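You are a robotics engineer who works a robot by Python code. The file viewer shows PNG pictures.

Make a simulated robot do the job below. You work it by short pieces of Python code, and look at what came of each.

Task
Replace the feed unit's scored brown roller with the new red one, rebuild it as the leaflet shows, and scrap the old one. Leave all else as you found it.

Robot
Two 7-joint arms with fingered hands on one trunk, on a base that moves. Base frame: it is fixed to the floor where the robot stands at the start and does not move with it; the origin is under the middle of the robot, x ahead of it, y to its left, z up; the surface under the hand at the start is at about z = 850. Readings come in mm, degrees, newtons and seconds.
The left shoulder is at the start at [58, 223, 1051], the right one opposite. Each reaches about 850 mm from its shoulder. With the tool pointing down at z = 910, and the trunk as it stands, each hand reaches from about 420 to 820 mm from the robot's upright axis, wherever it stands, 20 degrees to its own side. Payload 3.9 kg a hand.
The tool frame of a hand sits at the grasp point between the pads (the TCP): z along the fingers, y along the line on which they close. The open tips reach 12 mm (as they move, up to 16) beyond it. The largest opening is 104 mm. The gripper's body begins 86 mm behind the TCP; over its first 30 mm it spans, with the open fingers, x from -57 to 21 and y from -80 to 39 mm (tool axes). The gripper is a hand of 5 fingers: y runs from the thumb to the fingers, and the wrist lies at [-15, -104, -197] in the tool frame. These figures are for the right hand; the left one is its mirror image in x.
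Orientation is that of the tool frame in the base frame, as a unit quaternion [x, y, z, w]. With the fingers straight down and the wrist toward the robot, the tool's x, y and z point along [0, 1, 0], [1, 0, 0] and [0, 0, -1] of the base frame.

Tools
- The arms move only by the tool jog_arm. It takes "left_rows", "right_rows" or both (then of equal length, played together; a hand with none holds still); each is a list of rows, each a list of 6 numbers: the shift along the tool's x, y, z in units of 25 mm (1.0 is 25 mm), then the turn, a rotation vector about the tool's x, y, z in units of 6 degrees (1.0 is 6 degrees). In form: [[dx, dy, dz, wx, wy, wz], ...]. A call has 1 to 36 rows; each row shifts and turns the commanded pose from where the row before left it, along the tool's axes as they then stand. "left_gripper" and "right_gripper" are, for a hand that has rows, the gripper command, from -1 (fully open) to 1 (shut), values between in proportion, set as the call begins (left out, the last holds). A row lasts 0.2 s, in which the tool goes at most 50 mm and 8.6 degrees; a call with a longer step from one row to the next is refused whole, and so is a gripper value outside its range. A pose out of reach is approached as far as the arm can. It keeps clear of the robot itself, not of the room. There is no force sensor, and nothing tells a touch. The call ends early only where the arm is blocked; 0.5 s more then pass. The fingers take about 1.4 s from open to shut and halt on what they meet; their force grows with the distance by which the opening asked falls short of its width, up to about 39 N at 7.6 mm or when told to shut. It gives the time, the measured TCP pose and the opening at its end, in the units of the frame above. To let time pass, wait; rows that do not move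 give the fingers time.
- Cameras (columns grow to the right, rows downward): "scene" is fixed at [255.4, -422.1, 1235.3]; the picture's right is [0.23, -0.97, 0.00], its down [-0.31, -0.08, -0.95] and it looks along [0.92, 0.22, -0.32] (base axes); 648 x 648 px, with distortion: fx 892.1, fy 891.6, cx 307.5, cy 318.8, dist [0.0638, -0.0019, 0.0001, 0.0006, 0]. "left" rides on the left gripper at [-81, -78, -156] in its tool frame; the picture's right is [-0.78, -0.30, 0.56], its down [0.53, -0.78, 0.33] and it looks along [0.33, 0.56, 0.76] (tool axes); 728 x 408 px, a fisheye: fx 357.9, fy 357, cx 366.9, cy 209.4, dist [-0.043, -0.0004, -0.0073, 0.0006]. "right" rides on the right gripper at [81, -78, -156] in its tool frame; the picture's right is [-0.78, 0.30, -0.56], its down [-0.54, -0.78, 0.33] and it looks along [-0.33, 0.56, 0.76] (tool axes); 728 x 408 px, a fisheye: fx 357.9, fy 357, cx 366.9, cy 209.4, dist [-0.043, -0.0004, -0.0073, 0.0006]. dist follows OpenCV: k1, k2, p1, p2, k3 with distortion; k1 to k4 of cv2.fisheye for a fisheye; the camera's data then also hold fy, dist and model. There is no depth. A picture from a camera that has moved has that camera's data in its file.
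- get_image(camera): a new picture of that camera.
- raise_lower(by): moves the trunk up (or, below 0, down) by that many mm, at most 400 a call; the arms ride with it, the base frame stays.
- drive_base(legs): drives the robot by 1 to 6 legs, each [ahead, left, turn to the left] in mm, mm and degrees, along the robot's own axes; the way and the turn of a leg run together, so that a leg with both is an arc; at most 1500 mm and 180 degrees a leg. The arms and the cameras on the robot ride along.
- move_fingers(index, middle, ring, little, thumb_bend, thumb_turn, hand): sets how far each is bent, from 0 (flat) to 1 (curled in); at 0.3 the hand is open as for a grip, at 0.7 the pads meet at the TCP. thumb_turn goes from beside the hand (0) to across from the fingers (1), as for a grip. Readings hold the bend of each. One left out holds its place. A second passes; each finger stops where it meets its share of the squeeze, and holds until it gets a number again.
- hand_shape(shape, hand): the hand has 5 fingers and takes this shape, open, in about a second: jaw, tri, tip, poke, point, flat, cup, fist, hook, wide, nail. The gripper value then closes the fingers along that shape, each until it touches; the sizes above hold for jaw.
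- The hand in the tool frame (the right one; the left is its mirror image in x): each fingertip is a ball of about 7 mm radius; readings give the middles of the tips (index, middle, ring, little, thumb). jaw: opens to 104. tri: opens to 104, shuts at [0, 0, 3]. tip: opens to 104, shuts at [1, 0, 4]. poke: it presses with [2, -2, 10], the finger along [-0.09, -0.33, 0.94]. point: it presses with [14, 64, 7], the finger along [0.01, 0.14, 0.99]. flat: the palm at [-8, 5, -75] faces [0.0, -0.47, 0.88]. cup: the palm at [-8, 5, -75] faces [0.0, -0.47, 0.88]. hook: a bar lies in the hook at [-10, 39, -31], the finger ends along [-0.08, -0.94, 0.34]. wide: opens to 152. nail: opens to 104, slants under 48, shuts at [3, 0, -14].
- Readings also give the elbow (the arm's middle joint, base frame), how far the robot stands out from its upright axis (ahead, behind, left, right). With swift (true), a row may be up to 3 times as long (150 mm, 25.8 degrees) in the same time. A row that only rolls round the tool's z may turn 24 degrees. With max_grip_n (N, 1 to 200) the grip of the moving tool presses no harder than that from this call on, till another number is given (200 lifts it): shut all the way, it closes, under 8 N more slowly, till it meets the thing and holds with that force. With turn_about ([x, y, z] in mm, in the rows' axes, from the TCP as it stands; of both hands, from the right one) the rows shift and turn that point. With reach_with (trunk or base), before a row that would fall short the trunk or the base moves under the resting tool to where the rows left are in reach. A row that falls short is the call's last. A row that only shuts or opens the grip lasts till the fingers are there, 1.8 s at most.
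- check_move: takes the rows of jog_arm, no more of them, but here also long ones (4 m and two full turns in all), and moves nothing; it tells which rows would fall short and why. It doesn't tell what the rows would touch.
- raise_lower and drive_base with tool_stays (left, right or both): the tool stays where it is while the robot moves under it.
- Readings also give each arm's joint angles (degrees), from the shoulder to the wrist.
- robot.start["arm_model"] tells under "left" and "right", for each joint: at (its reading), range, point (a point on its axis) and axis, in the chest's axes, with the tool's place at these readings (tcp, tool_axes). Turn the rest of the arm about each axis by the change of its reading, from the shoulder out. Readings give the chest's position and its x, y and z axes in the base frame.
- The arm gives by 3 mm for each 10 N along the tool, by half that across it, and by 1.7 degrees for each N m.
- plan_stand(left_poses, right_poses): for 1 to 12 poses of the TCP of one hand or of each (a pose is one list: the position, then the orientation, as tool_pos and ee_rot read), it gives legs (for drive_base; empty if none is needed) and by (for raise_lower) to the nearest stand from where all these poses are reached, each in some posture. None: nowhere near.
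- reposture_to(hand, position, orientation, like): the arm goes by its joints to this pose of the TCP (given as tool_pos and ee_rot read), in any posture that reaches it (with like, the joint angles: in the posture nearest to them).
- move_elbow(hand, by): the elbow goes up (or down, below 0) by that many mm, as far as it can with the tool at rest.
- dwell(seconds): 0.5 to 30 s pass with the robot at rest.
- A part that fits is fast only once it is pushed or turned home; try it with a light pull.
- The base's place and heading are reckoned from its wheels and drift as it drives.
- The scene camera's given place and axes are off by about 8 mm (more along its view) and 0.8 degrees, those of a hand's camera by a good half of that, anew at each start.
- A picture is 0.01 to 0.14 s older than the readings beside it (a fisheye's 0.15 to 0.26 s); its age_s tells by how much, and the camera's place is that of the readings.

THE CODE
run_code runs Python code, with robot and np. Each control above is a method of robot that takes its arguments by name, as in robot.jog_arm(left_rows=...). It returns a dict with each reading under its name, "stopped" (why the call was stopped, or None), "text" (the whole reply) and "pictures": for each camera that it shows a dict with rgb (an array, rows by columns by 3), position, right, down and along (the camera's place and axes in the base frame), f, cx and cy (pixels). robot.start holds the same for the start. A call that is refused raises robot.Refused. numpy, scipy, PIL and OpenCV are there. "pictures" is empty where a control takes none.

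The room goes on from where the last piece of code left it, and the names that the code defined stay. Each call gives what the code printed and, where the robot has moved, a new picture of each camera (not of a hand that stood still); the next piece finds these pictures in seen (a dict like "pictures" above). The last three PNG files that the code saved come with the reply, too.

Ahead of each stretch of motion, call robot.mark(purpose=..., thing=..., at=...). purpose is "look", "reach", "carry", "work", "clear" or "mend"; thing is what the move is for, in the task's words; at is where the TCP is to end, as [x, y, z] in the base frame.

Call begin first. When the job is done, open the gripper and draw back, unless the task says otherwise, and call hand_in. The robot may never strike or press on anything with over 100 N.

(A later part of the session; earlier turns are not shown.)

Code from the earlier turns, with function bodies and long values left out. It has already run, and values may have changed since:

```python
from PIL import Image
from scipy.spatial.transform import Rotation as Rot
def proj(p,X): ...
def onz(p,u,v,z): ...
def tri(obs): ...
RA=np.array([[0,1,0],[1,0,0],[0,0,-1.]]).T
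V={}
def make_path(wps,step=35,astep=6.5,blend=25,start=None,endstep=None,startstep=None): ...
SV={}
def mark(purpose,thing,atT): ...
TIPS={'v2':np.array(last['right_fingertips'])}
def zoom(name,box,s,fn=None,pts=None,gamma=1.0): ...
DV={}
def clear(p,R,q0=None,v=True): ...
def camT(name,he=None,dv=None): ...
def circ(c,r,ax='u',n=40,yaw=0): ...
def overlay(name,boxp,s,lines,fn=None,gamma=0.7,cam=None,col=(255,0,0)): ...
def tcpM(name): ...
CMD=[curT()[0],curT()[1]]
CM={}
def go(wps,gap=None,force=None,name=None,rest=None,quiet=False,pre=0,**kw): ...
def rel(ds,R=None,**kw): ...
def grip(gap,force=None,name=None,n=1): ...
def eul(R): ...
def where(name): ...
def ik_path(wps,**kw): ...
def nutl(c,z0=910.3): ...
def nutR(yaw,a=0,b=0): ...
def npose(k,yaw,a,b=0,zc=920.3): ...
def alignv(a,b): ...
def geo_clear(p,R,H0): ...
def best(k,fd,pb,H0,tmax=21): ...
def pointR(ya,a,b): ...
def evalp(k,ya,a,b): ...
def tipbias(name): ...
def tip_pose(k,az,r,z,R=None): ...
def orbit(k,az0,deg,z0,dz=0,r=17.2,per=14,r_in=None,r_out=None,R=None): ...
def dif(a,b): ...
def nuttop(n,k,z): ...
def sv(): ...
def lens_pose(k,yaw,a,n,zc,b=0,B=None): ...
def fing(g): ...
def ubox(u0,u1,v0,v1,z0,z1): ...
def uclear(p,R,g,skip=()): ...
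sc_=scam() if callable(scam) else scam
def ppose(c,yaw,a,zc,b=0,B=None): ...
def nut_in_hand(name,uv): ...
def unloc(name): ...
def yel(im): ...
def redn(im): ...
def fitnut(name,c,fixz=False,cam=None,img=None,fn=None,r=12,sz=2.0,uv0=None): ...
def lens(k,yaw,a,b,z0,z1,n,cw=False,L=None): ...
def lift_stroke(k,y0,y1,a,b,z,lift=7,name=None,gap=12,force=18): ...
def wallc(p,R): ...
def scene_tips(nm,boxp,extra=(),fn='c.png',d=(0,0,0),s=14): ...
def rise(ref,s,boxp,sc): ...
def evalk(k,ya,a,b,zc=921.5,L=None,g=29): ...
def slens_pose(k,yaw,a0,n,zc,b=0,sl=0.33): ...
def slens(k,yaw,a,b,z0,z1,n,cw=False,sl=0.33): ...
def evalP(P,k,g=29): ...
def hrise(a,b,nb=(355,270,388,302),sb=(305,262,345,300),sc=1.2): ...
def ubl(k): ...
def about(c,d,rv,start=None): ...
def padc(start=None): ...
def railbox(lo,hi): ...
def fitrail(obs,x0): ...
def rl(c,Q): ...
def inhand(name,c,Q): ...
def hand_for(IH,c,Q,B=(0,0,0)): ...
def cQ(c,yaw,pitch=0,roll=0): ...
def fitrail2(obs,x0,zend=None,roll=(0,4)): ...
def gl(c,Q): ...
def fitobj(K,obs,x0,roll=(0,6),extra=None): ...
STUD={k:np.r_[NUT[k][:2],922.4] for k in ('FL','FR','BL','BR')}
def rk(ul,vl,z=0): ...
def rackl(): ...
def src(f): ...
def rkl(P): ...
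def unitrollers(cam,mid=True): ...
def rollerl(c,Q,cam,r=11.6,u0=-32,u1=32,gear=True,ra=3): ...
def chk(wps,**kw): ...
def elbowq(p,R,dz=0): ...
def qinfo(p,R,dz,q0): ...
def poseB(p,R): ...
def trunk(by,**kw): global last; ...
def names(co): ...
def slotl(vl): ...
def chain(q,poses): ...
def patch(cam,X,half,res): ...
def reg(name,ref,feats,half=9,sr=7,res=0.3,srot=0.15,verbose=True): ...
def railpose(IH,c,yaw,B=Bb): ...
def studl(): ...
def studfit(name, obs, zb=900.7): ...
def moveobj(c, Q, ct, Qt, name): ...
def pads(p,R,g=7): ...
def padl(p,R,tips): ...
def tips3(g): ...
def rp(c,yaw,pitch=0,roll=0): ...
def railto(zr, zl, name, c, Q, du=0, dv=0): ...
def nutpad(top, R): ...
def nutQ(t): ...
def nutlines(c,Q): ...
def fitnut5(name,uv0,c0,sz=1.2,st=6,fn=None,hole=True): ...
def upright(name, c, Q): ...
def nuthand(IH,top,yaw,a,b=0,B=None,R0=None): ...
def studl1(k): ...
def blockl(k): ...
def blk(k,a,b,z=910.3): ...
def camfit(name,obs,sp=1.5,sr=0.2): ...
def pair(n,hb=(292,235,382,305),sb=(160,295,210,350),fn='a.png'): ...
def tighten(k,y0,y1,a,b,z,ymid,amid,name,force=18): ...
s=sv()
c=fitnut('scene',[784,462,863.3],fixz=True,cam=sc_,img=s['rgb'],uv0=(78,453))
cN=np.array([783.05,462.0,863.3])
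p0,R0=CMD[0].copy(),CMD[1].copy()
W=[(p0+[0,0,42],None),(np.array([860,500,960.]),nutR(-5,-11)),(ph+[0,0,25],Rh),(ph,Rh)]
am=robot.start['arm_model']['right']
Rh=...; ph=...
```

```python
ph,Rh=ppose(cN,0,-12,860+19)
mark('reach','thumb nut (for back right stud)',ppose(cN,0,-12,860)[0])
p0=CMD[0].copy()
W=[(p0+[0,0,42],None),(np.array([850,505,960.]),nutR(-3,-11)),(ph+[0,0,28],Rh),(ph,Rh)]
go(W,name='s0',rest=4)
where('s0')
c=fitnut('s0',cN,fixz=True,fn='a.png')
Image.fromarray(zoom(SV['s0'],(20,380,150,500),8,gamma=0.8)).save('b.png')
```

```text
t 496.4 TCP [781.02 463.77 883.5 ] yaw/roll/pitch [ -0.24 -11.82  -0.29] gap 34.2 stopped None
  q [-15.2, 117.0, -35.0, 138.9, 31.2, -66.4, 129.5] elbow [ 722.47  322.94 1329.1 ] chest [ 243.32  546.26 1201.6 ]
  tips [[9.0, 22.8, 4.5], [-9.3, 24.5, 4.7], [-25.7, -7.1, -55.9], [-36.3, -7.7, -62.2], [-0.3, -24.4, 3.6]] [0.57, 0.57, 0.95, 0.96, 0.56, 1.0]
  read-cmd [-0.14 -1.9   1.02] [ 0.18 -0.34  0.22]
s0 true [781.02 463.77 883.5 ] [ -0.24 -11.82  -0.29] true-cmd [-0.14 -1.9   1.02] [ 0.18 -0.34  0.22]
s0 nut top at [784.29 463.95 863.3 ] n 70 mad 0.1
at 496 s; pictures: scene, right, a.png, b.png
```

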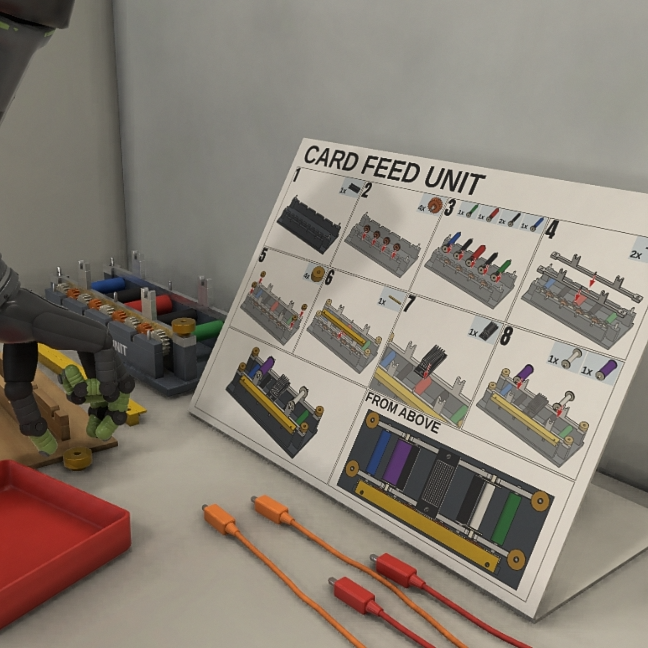

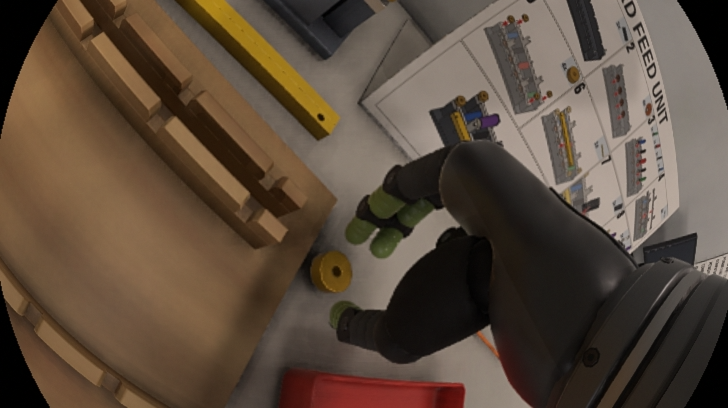

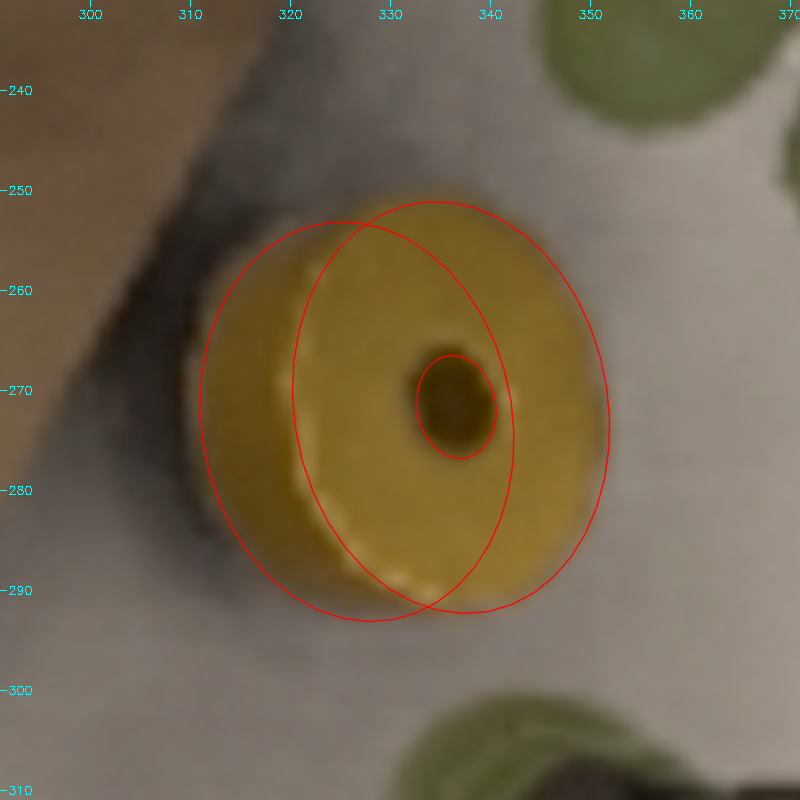

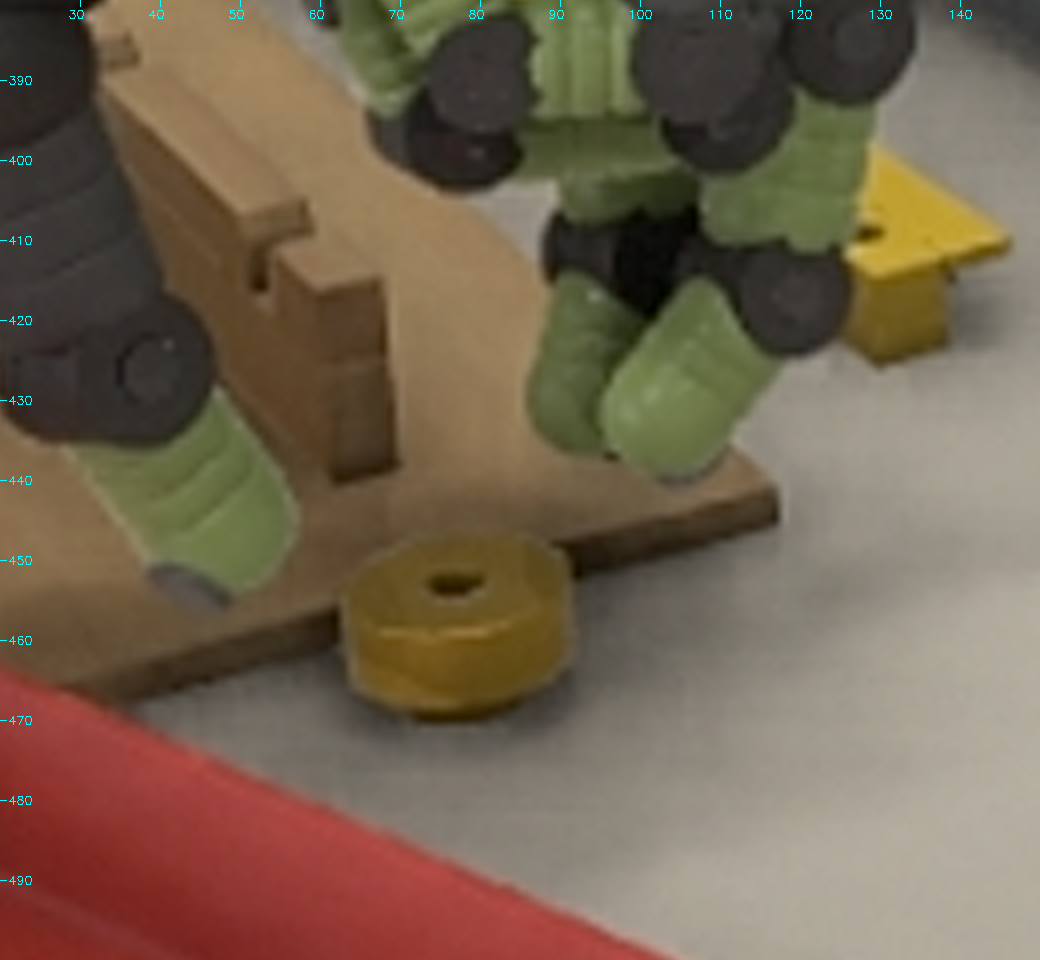

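```python
uh=proj(camT('s0'),c)[0]; us=proj(sc_,cN)[0]
X,res=tri([(camT('s0'),*uh),(sc_,*us)]); print(X,res)
c5,Q5=fitnut5('s0',uh,c,sz=20,st=0.5)
p_,R_=tcpM('s0'); print(p_, nutpad(X,R_)-p_, nutpad(c,R_)-p_)
# where do the scene's fingertips lie against the model?
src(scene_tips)
overlay(SV['s0'],(20,400,130,480),10,[circ(p_+R_@np.array(t)+R_@[0,0,1.1],7,'z') for t in TIPS['s0'][[0,1,4]]]+[(p_+R_@np.array(t)+R_@[0,0,1.1])[None] for t in TIPS['s0'][[0,1,4]]],'a.png',cam=sc_);
```

```text
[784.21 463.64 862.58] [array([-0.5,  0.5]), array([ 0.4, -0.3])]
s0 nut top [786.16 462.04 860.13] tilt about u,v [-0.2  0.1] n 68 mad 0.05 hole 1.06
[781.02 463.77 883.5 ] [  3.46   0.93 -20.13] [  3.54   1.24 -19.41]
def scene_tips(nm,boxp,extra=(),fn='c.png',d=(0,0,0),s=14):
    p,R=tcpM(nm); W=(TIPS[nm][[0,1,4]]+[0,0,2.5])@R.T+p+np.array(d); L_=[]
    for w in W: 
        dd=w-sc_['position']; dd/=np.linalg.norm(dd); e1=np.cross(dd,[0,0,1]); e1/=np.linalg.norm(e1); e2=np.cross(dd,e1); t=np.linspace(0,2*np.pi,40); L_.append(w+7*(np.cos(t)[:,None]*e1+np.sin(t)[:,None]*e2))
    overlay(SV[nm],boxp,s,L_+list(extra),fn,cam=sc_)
at 496 s; pictures: a.png
```

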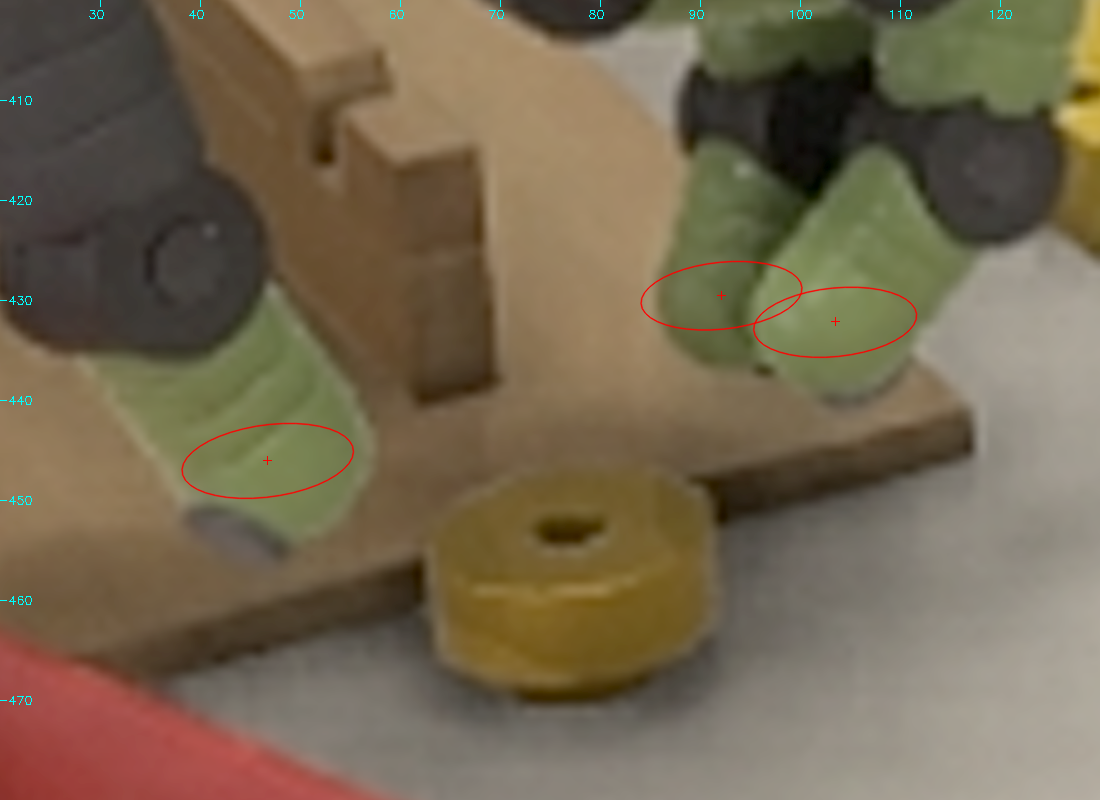

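```python
rel([(3.1,0.7,-9),(3.1,0.7,-19.1)],step=12,rest=2)
grip(12,18,name='s1')
pair('s1',(300,225,400,325),(45,415,115,485))
```

```text
t 497.7 TCP [785.07 466.35 864.4 ] yaw/roll/pitch [ -0.25 -11.92  -0.23] gap 33.9 stopped None
  q [-18.1, 112.1, -32.6, 136.2, 29.3, -68.6, 127.9] elbow [ 732.67  316.88 1303.5 ] chest [ 243.24  546.2  1201.6 ]
  tips [[9.0, 22.8, 4.5], [-9.3, 24.5, 4.7], [-25.7, -7.1, -55.9], [-36.3, -7.7, -62.2], [-0.3, -24.4, 3.6]] [0.57, 0.57, 0.95, 0.96, 0.56, 1.0]
  read-cmd [ 0.82 -0.02  1.02] [ 0.08 -0.28  0.21]
t 499.1 TCP [783.71 466.38 864.3 ] yaw/roll/pitch [ -0.24 -11.82  -0.29] gap 17.2 stopped None
  q [-18.1, 112.0, -32.8, 136.3, 29.1, -68.6, 128.1] elbow [ 732.67  316.88 1303.5 ] chest [ 243.26  546.34 1201.6 ]
  tips [[8.2, 16.2, 3.9], [-8.1, 14.7, 4.1], [-25.1, -6.9, -61.3], [-36.2, -7.1, -67.2], [-0.2, -15.2, 3.7]] [0.63, 0.64, 0.99, 1.0, 0.63, 1.0]
  read-cmd [-0.54  0.01  0.92] [ 0.18 -0.34  0.22]
at 499 s; pictures: scene, right
```

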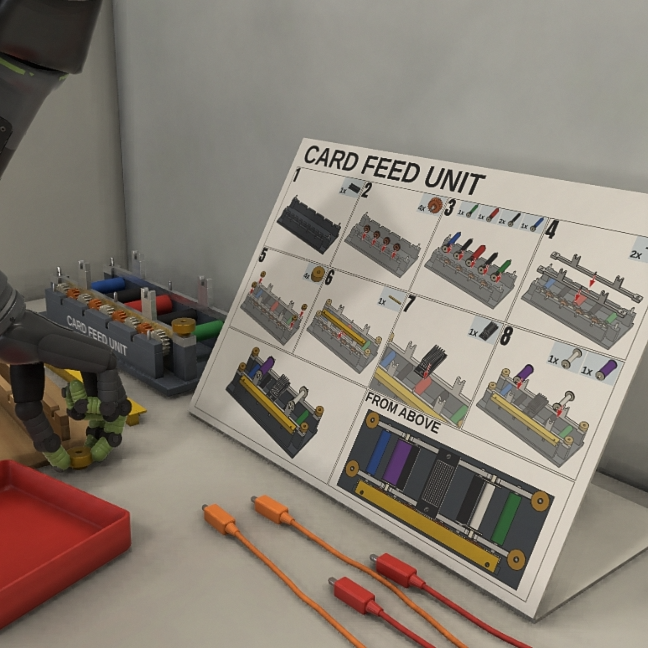

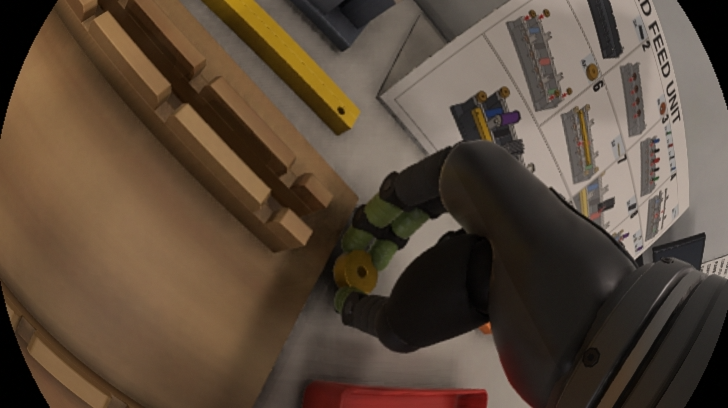

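```python
c1_,Q1_=fitnut5('s1',(361.5,271),np.array([784,464,862.8]),sz=0.5,st=2,fn='a.png')
IH=upright('s1',c1_,Q1_); print(IH)
top=np.r_[STUD['BR'][:2],942]
B_=np.array([0.5,-1.5,1.5])
pB,RB_=nuthand(IH,top,30,-12,B=B_); print(pB,eul(RB_))
p0=CMD[0].copy()
W=[(p0+[0,0,50],None),(np.array([850,545,975.]),nutR(12,-12)),(np.array([985,572,978.]),nutR(27,-12)),(pB+[0,0,22],RB_),(pB,RB_)]
ik_path(W); chk(W)
for p,R in make_path(W,start=CMD): print(p.round(0),uclear(p,R,18)[:2])
```

```text
s1 nut top [786.16 464.4  862.77] tilt about u,v [-1.4  3.3] n 55 mad 0.07 hole 1.04
(array([-1.61,  2.45,  1.91]), array([-0.18,  0.06, -0.98]))
[1029.2   553.43  941.93] [29.7  -7.26 -8.29]
13 rows; leaflet 20 wall 34 ikerr 0.0 end q [-32. 122. -14.  88.  63. -18.  69.] elbow [ 739.  373. 1332.]
13 every row is in reach
right fingertips at the last pose, as now bent (base frame): [[1177.0, -129.0, 939.0], [1175.0, -145.0, 942.0], [1148.0, -148.0, 1008.0], [1147.0, -157.0, 1015.0], [1145.0, -134.0, 940.0]]
[784. 466. 877.] (np.float64(129.3), 'front')
[785. 467. 900.] (np.float64(131.6), 'front')
[796. 480. 924.] (np.float64(123.4), 'front')
[814. 502. 942.] (np.float64(105.2), 'front')
[833. 525. 959.] (np.float64(91.8), 'front')
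[855. 543. 973.] (np.float64(82.8), 'front')
[886. 552. 976.] (np.float64(63.4), 'studFR')
[919. 559. 977.] (np.float64(45.7), 'studFR')
[953. 566. 977.] (np.float64(43.6), 'studFR')
[985. 568. 976.] (np.float64(41.2), 'studFR')
[1015.  559.  968.] (np.float64(35.0), 'postBR')
[1029.  553.  955.] (np.float64(21.8), 'studBR')
[1029.  553.  942.] (np.float64(11.3), 'studBR')
at 499 s; pictures: scene, a.png
```

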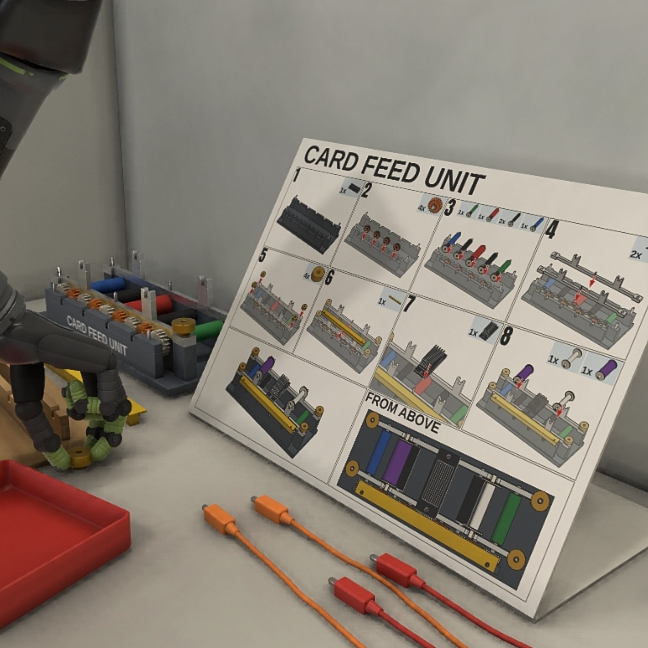

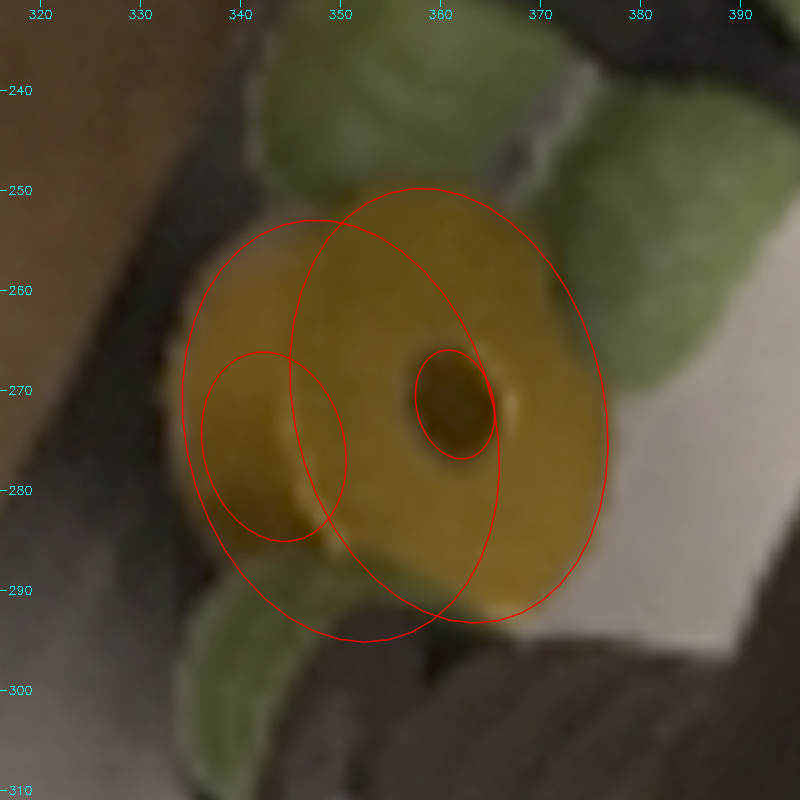

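```python
mark('carry','thumb nut to back right stud',pB-[0,0,14])
go(W,name='s2',rest=4)
where('s2')
print(proj(sc_,top),proj(sc_,STUD['BR']))
p_,R_=tcpM('s2'); ct=p_+R_@IH[0]; print(ct)
overlay('s2',(290,220,400,320),10,nutlines(ct,np.eye(3))+studl()+blockl('BR'),'a.png')
Image.fromarray(zoom(SV['s2'],(200,250,270,320),14,gamma=0.8)).save('b.png')
```

```text
t 502.6 TCP [1027.72  550.76  943.7 ] yaw/roll/pitch [29.87 -6.85 -8.48] gap 18.1 stopped None
  q [-28.9, 121.3, -16.3, 89.7, 61.8, -18.0, 69.4] elbow [ 737.32  372.44 1333.2 ] chest [ 244.71  546.37 1198.7 ]
  tips [[9.4, 15.4, 4.1], [-9.0, 15.2, 3.7], [-25.1, -3.7, -66.2], [-36.8, -5.6, -71.0], [-0.1, -16.0, 2.0]] [0.63, 0.65, 1.0, 1.0, 0.63, 1.0]
  read-cmd [-1.48 -2.67  1.77] [ 0.39 -0.17  0.23]
s2 true [1027.72  550.76  943.7 ] [29.87 -6.85 -8.48] true-cmd [-1.48 -2.67  1.77] [ 0.39 -0.17  0.23]
[[240.7  292.26]] [[240.91 309.12]]
[1030.89  550.36  942.27]
at 503 s; pictures: scene, right, a.png, b.png
```

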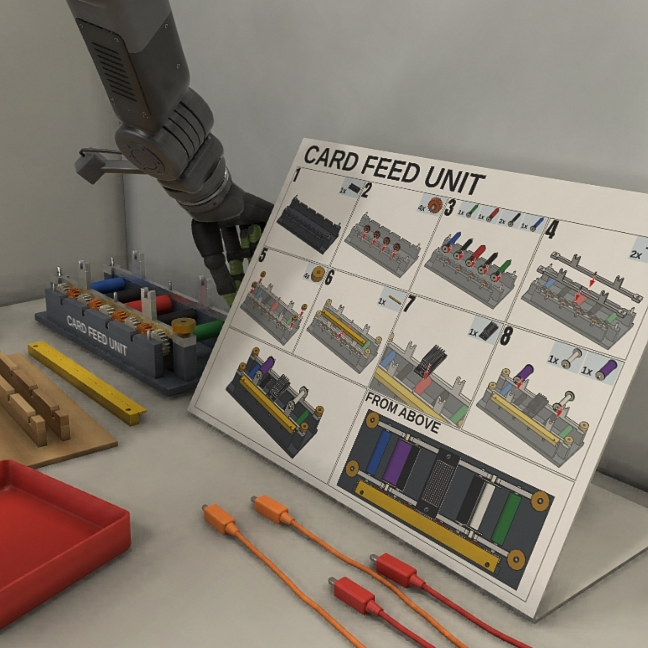

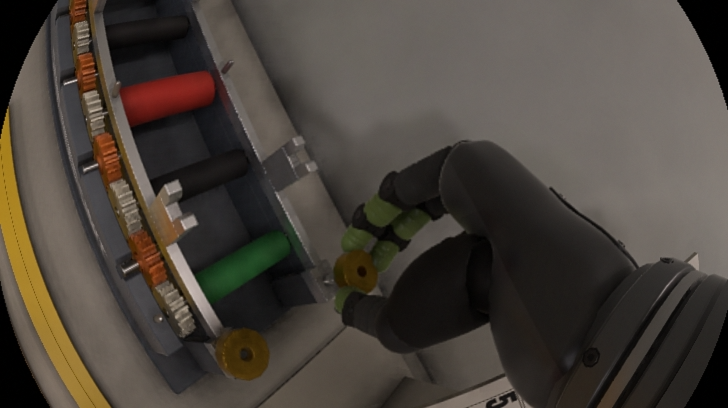

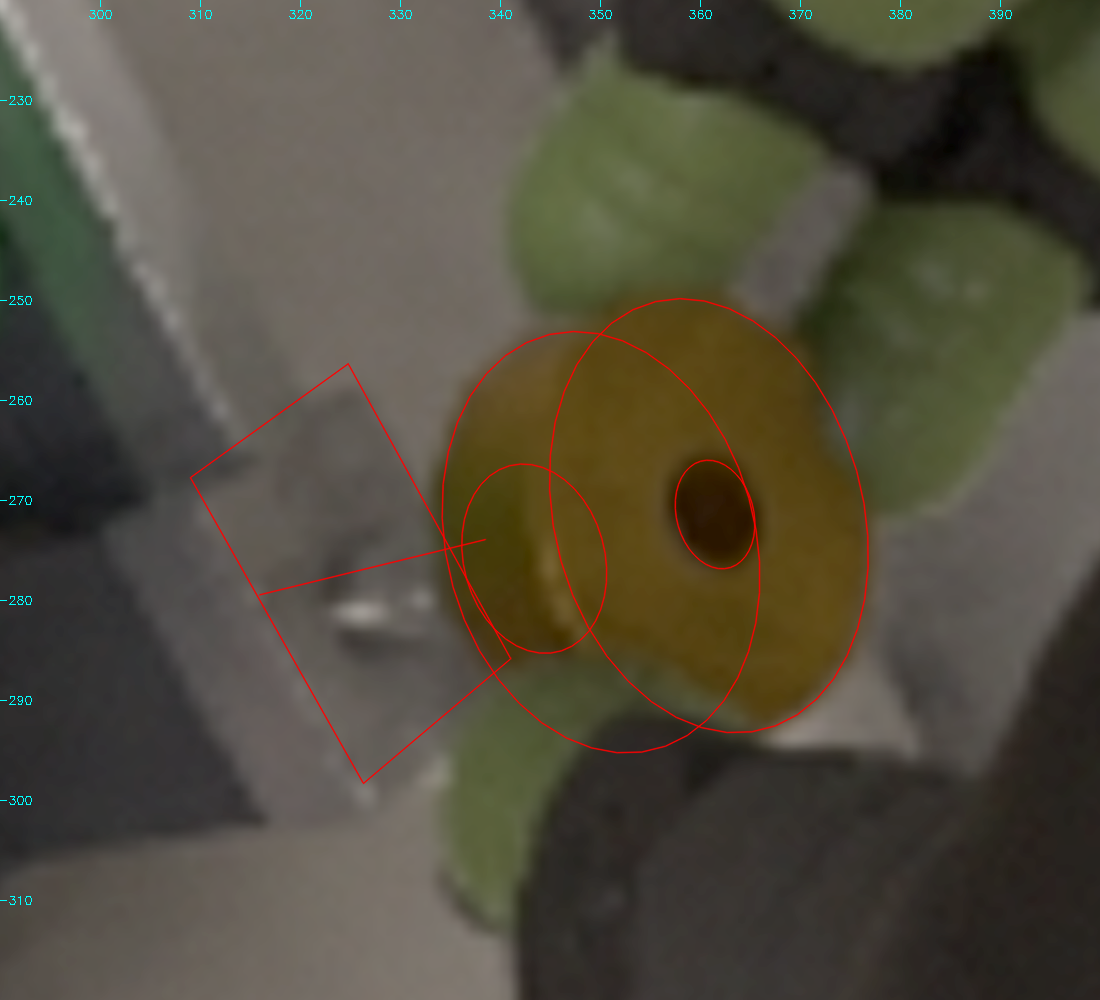

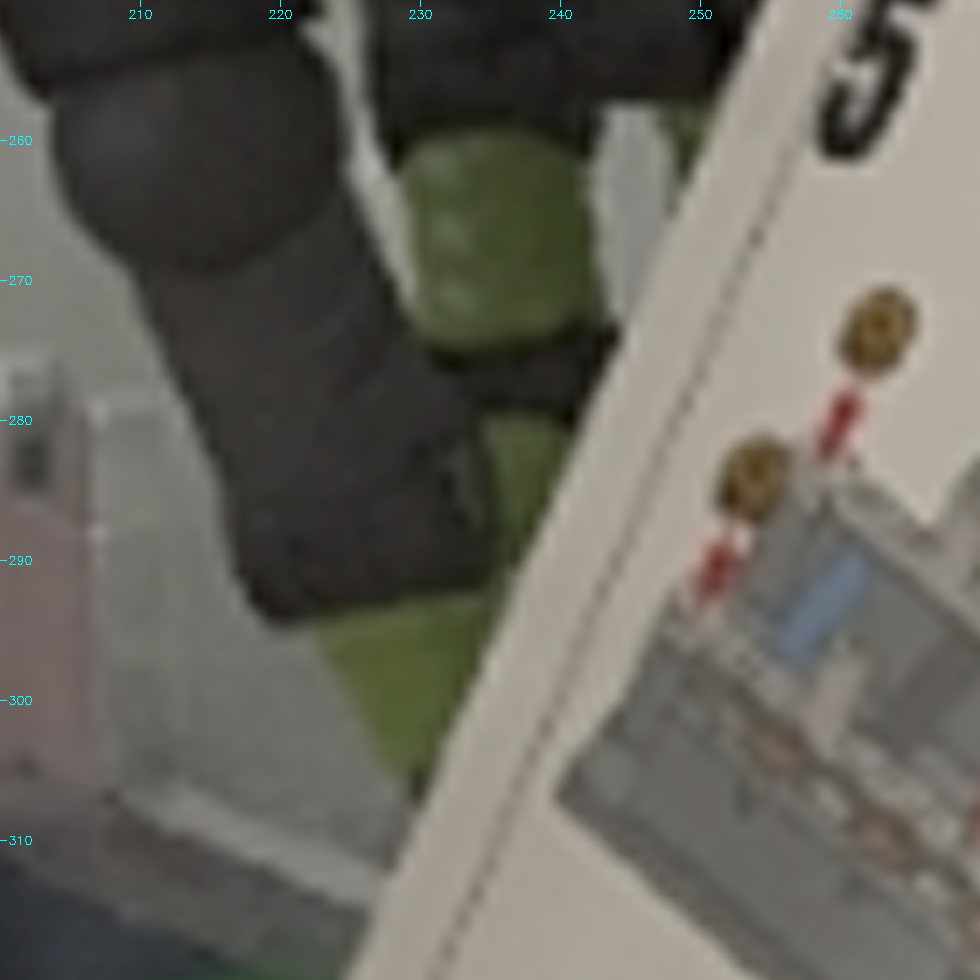

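```python
def enh(name,box,s,lo=None,hi=None,lines=(),fn=None,cam=None):
    p=dict(V[name][0]) if isinstance(name,str) else dict(name); im=p['rgb'].astype(np.float32); x0,y0,x1,y1=box; r=im[y0:y1,x0:x1]
    lo=np.percentile(r,8) if lo is None else lo; hi=np.percentile(r,98) if hi is None else hi
    p['rgb']=np.clip((im-lo)/(hi-lo)*255,0,255).astype(np.uint8)
    return overlay(p,box,s,lines,fn,gamma=1.0,cam=cam or (camT(name) if isinstance(name,str) else sc_))
enh('s2',(295,245,355,310),16,45,135,(),'a.png')
cF=fitnut('s2',np.r_[STUD['FR'][:2],924.9],fixz=True,fn='b.png')
print(cF-np.r_[STUD['FR'][:2],924.9])
print([n for n in V if n.startswith('c')])
Image.fromarray(np.hstack([zoom('c3',(290,220,400,320),7,gamma=0.7),zoom('c4',(290,220,400,320),7,gamma=0.7)])).save('c.png')
print(CM['c4'][0])
```

```text
s2 nut top at [956.76 550.25 924.9 ] n 62 mad 0.14
[-0.5  -1.85  0.  ]
['c0', 'c1', 'c2', 'c3', 'c4']
[783.41 464.17 862.88]
at 503 s; pictures: a.png, b.png, c.png
```

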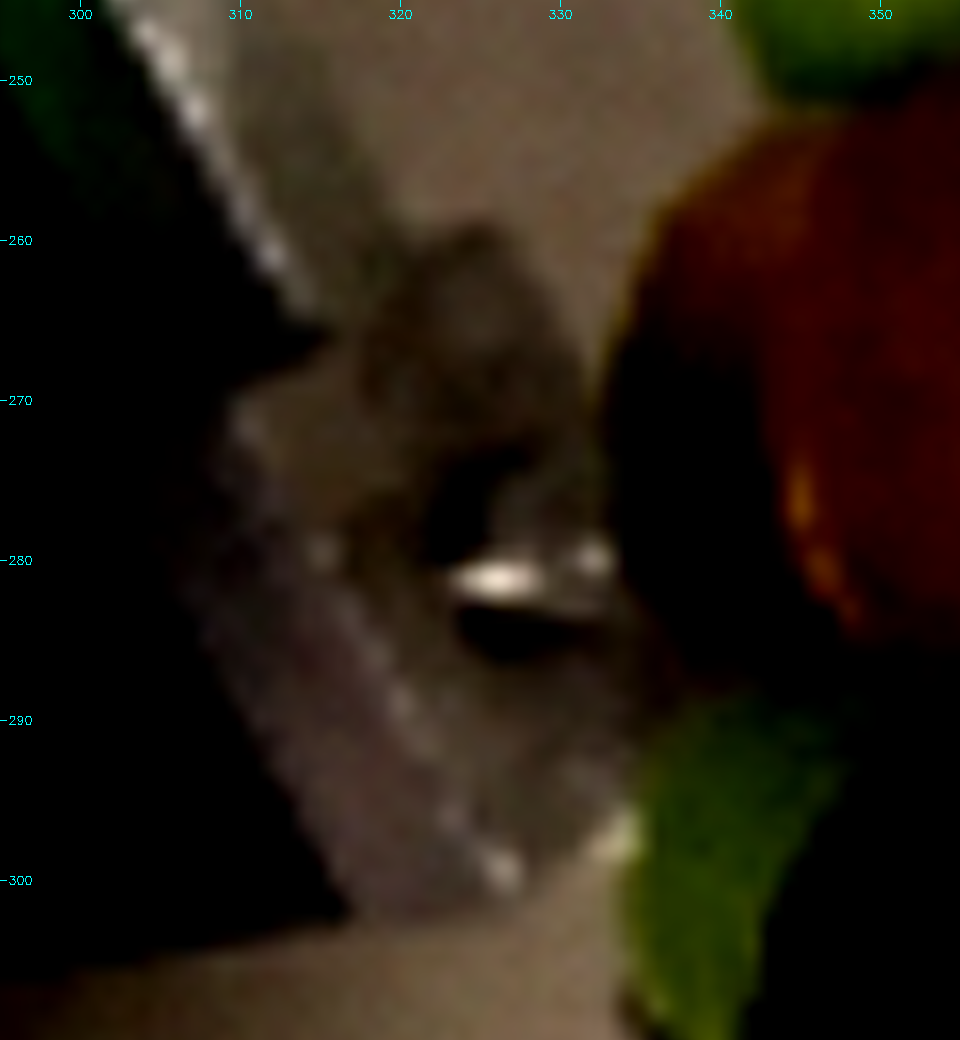

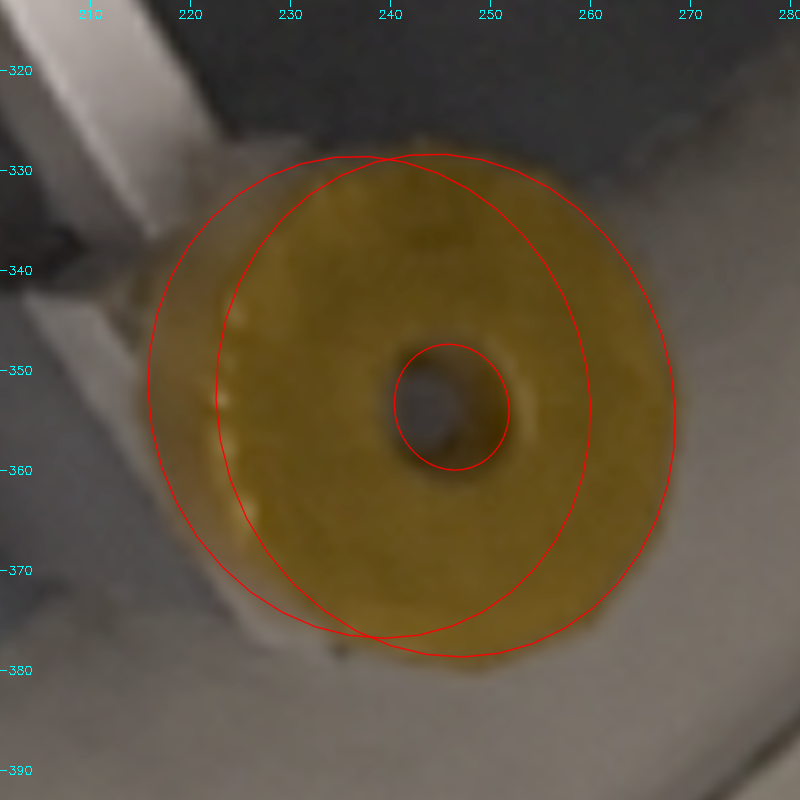

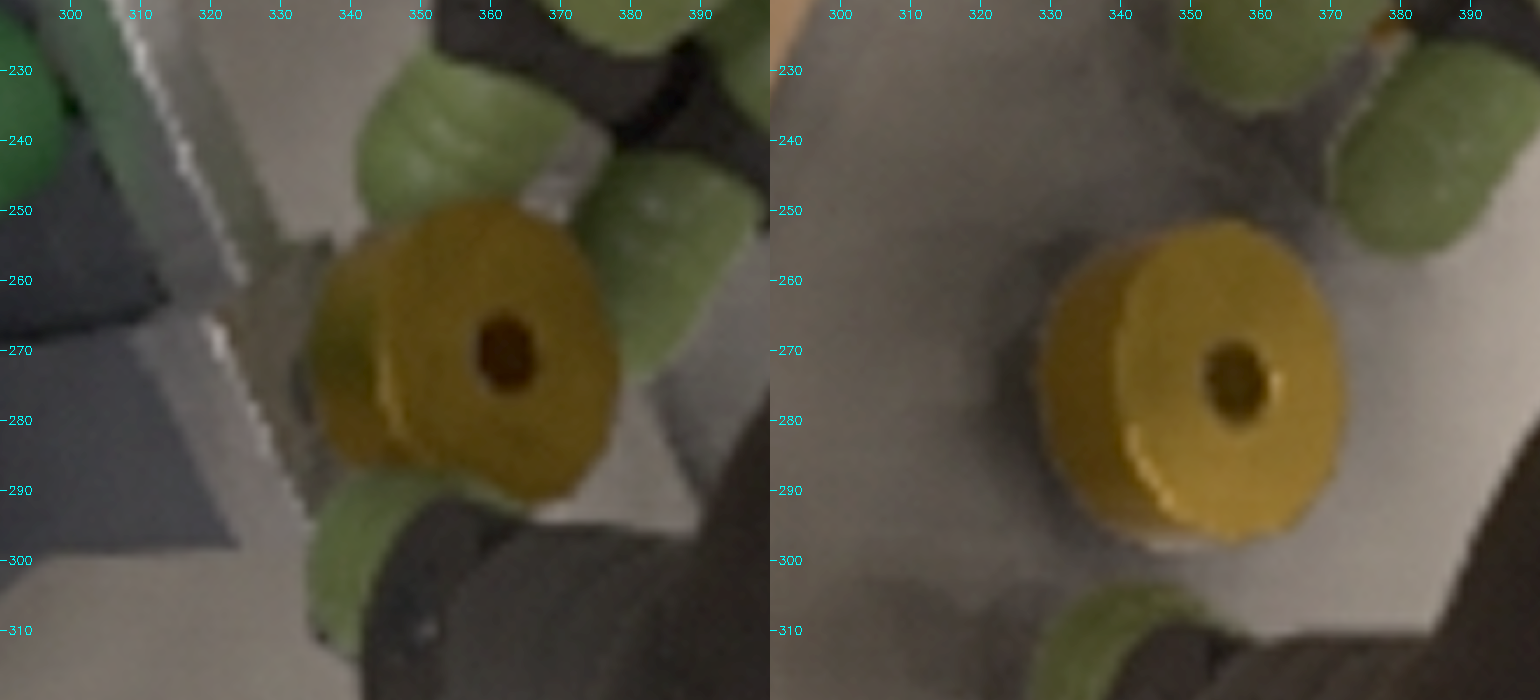

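```python
pF=proj(camT('s2'),cF)[0]
camfit('s2',[(blk('BR',-7.5,10.7),(309.5,270)),(blk('BR',-7.5,-10.7),(326.7,300.5)),(blk('BR',7.5,10.7),(325.5,258.7)),(np.r_[STUD['FR'][:2],924.9],pF)])
p_,R_=where('s2'); ct=p_+R_@IH[0]; print('nut top',ct,'stud',STUD['BR'])
c2_,Q2_=fitnut5('s2',(361.5,271.3),ct,sz=0.3,st=4)
print('bottom',c2_-14.6*Q2_[:,2])
dvs2=DV['s2'].copy()
print(DV.get('c3'))
a=zoom('c3',(60,40,400,400),2.6,gamma=0.7); b=zoom('s2',(60,40,400,400),2.6,gamma=0.7)
Image.fromarray(np.hstack([a,b])).save('a.png')
enh('c3',(300,240,360,310),14,45,135,blockl('BR')+studl(),'b.png');
```

```text
dv [ 0.54  1.55 -0.34  0.03 -0.07 -0.11] [ 0.1  0.2  0.3  0.2 -0.1 -0.  -0.3 -0.4]
s2 true [1028.32  552.13  943.49] [29.75 -6.83 -8.53] true-cmd [-0.88 -1.3   1.55] [ 0.42 -0.24  0.12]
nut top [1031.49  551.72  942.06] stud [1032.86  551.51  922.4 ]
s2 nut top [1031.55  551.96  942.06] tilt about u,v [-0.9 -0.3] n 56 mad 0.06 hole 1.05
bottom [1031.62  551.74  927.46]
None
at 503 s; pictures: a.png, b.png
```

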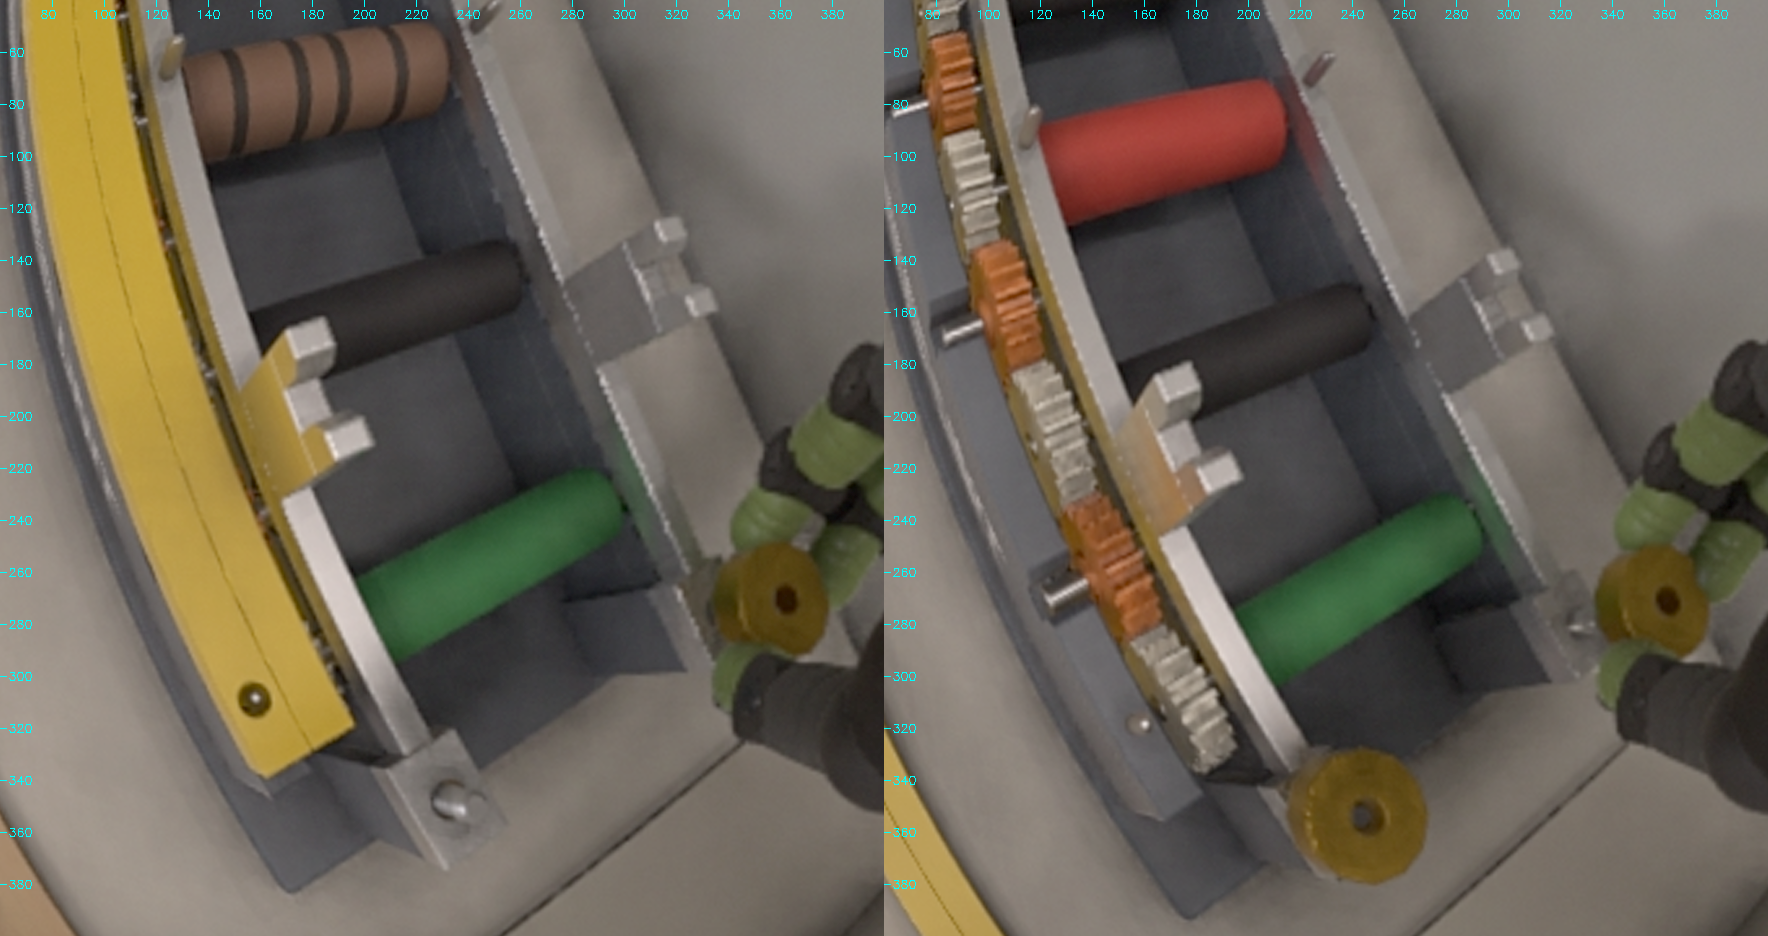

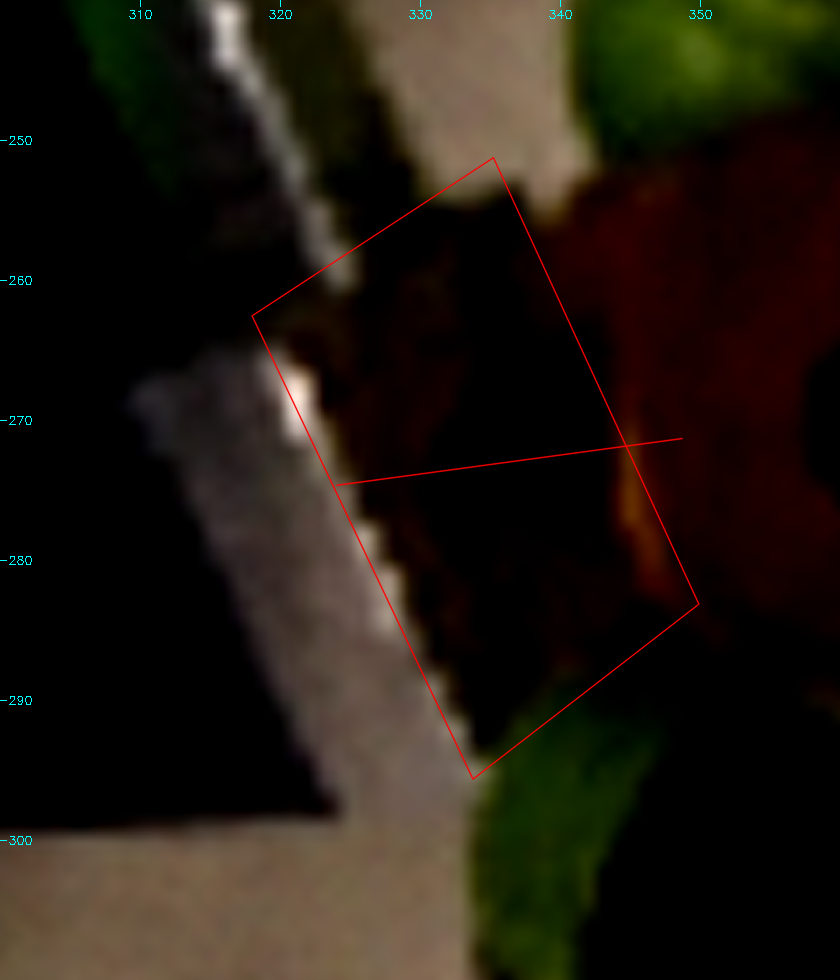

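```python
camfit('c3',[(blk('BR',-7.5,10.7),(318.6,264.5)),(blk('BR',7.5,10.7),(336,253.2)),(blk('FR',-7.5,-10.7),(230.5,374.3))])
p3,R3=where('c3'); ct3=p3+R3@IH[0]; print(ct3)
c3_,Q3_=fitnut5('c3',(362.4,270.3),ct3,sz=0.3,st=4); print('bottom',c3_-14.6*Q3_[:,2])
# height at which the ray through the hole meets the stud's axis
for z in (930,931,932,933): print(z,onz(camT('c3'),362.4,270.3,z))
off,rot=reg('s2','c3',[(178,168,943.5),(194,207,943.5),(316,128,943.5),(328,155,943.5),(323,298,850.0+42),(171,383,857)])
DV['s2']=dvs2
```

```text
dv [ 1.06  0.5  -0.91  0.02  0.04  0.14] [-0.1  0.  -0.2 -0.1  0.3  0. ]
c3 true [1032.23  551.06  930.78] [ 32.2  -10.31  -6.45] true-cmd [ 2.49 -0.32 -0.69] [-0.11 -0.09  0.07]
[1035.35  550.67  929.25]
c3 nut top [1036.12  550.79  929.27] tilt about u,v [-2.7 -1.9] n 56 mad 0.07 hole 1.04
bottom [1036.61  550.09  914.69]
930 [1035.59  551.13  930.  ]
931 [1034.65  551.52  931.  ]
932 [1033.71  551.9   932.  ]
933 [1032.77  552.29  933.  ]
reg 6 dv [ 3.04  2.09 -1.54 -0.47  0.26 -0.03] res px [ 0.1 -0.4 -0.3 -0.2  0.3  0.4 -0.2  0.2 -0.3 -0.2  2.3  3.3]
  ref-now [  2.1   -0.62 -11.19] [-3.25  2.13  1.87]
at 503 s; pictures: none, as the robot has not moved
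```

```python
for n,uv in (('c3',(362.4,270.3)),('s2',(361.5,271.3)),('s1',(361.5,271)),('q3',None),('q4',None)):
    p_,R_=tcpM(n); c0=p_+R_@IH[0]
    if uv is None: uv=(361,270)
    c_0,Q_0=fitnut5(n,uv,c0,sz=30,st=3); print('   in hand',R_.T@(c_0-p_))
a=zoom('c3',(330,240,385,300),16,gamma=0.7); b=zoom('s2',(330,240,385,300),16,gamma=0.7)
Image.fromarray(np.hstack([a,b])).save('a.png')
a=zoom(SV['s0'],(55,435,105,480),17,gamma=0.7); b=zoom(SV['s1'],(55,435,105,480),17,gamma=0.7)
Image.fromarray(np.hstack([a,b])).save('b.png')
```

```text
c3 nut top [1035.26  551.13  930.21] tilt about u,v [-2.6 -1.3] n 55 mad 0.06 hole 1.04
   in hand [-1.38  2.61  0.88]
s2 nut top [1031.56  551.96  942.04] tilt about u,v [-0.8 -0.3] n 56 mad 0.06 hole 1.06
   in hand [-1.44  2.63  1.91]
s1 nut top [786.72 463.71 861.83] tilt about u,v [-2.   2.9] n 55 mad 0.07 hole 1.05
   in hand [-2.09  3.    2.98]
q3 nut top [961.3  550.65 942.84] tilt about u,v [-2.6 18.5] n 28 mad 0.14 hole 1.09
   in hand [-0.4   1.89 -0.3 ]
q4 nut top [945.73 540.26 954.  ] tilt about u,v [-9.9  7.3] n 24 mad 0.21 hole 1.01
   in hand [ 10.22  -9.33 -21.63]
at 503 s; pictures: a.png, b.png
```

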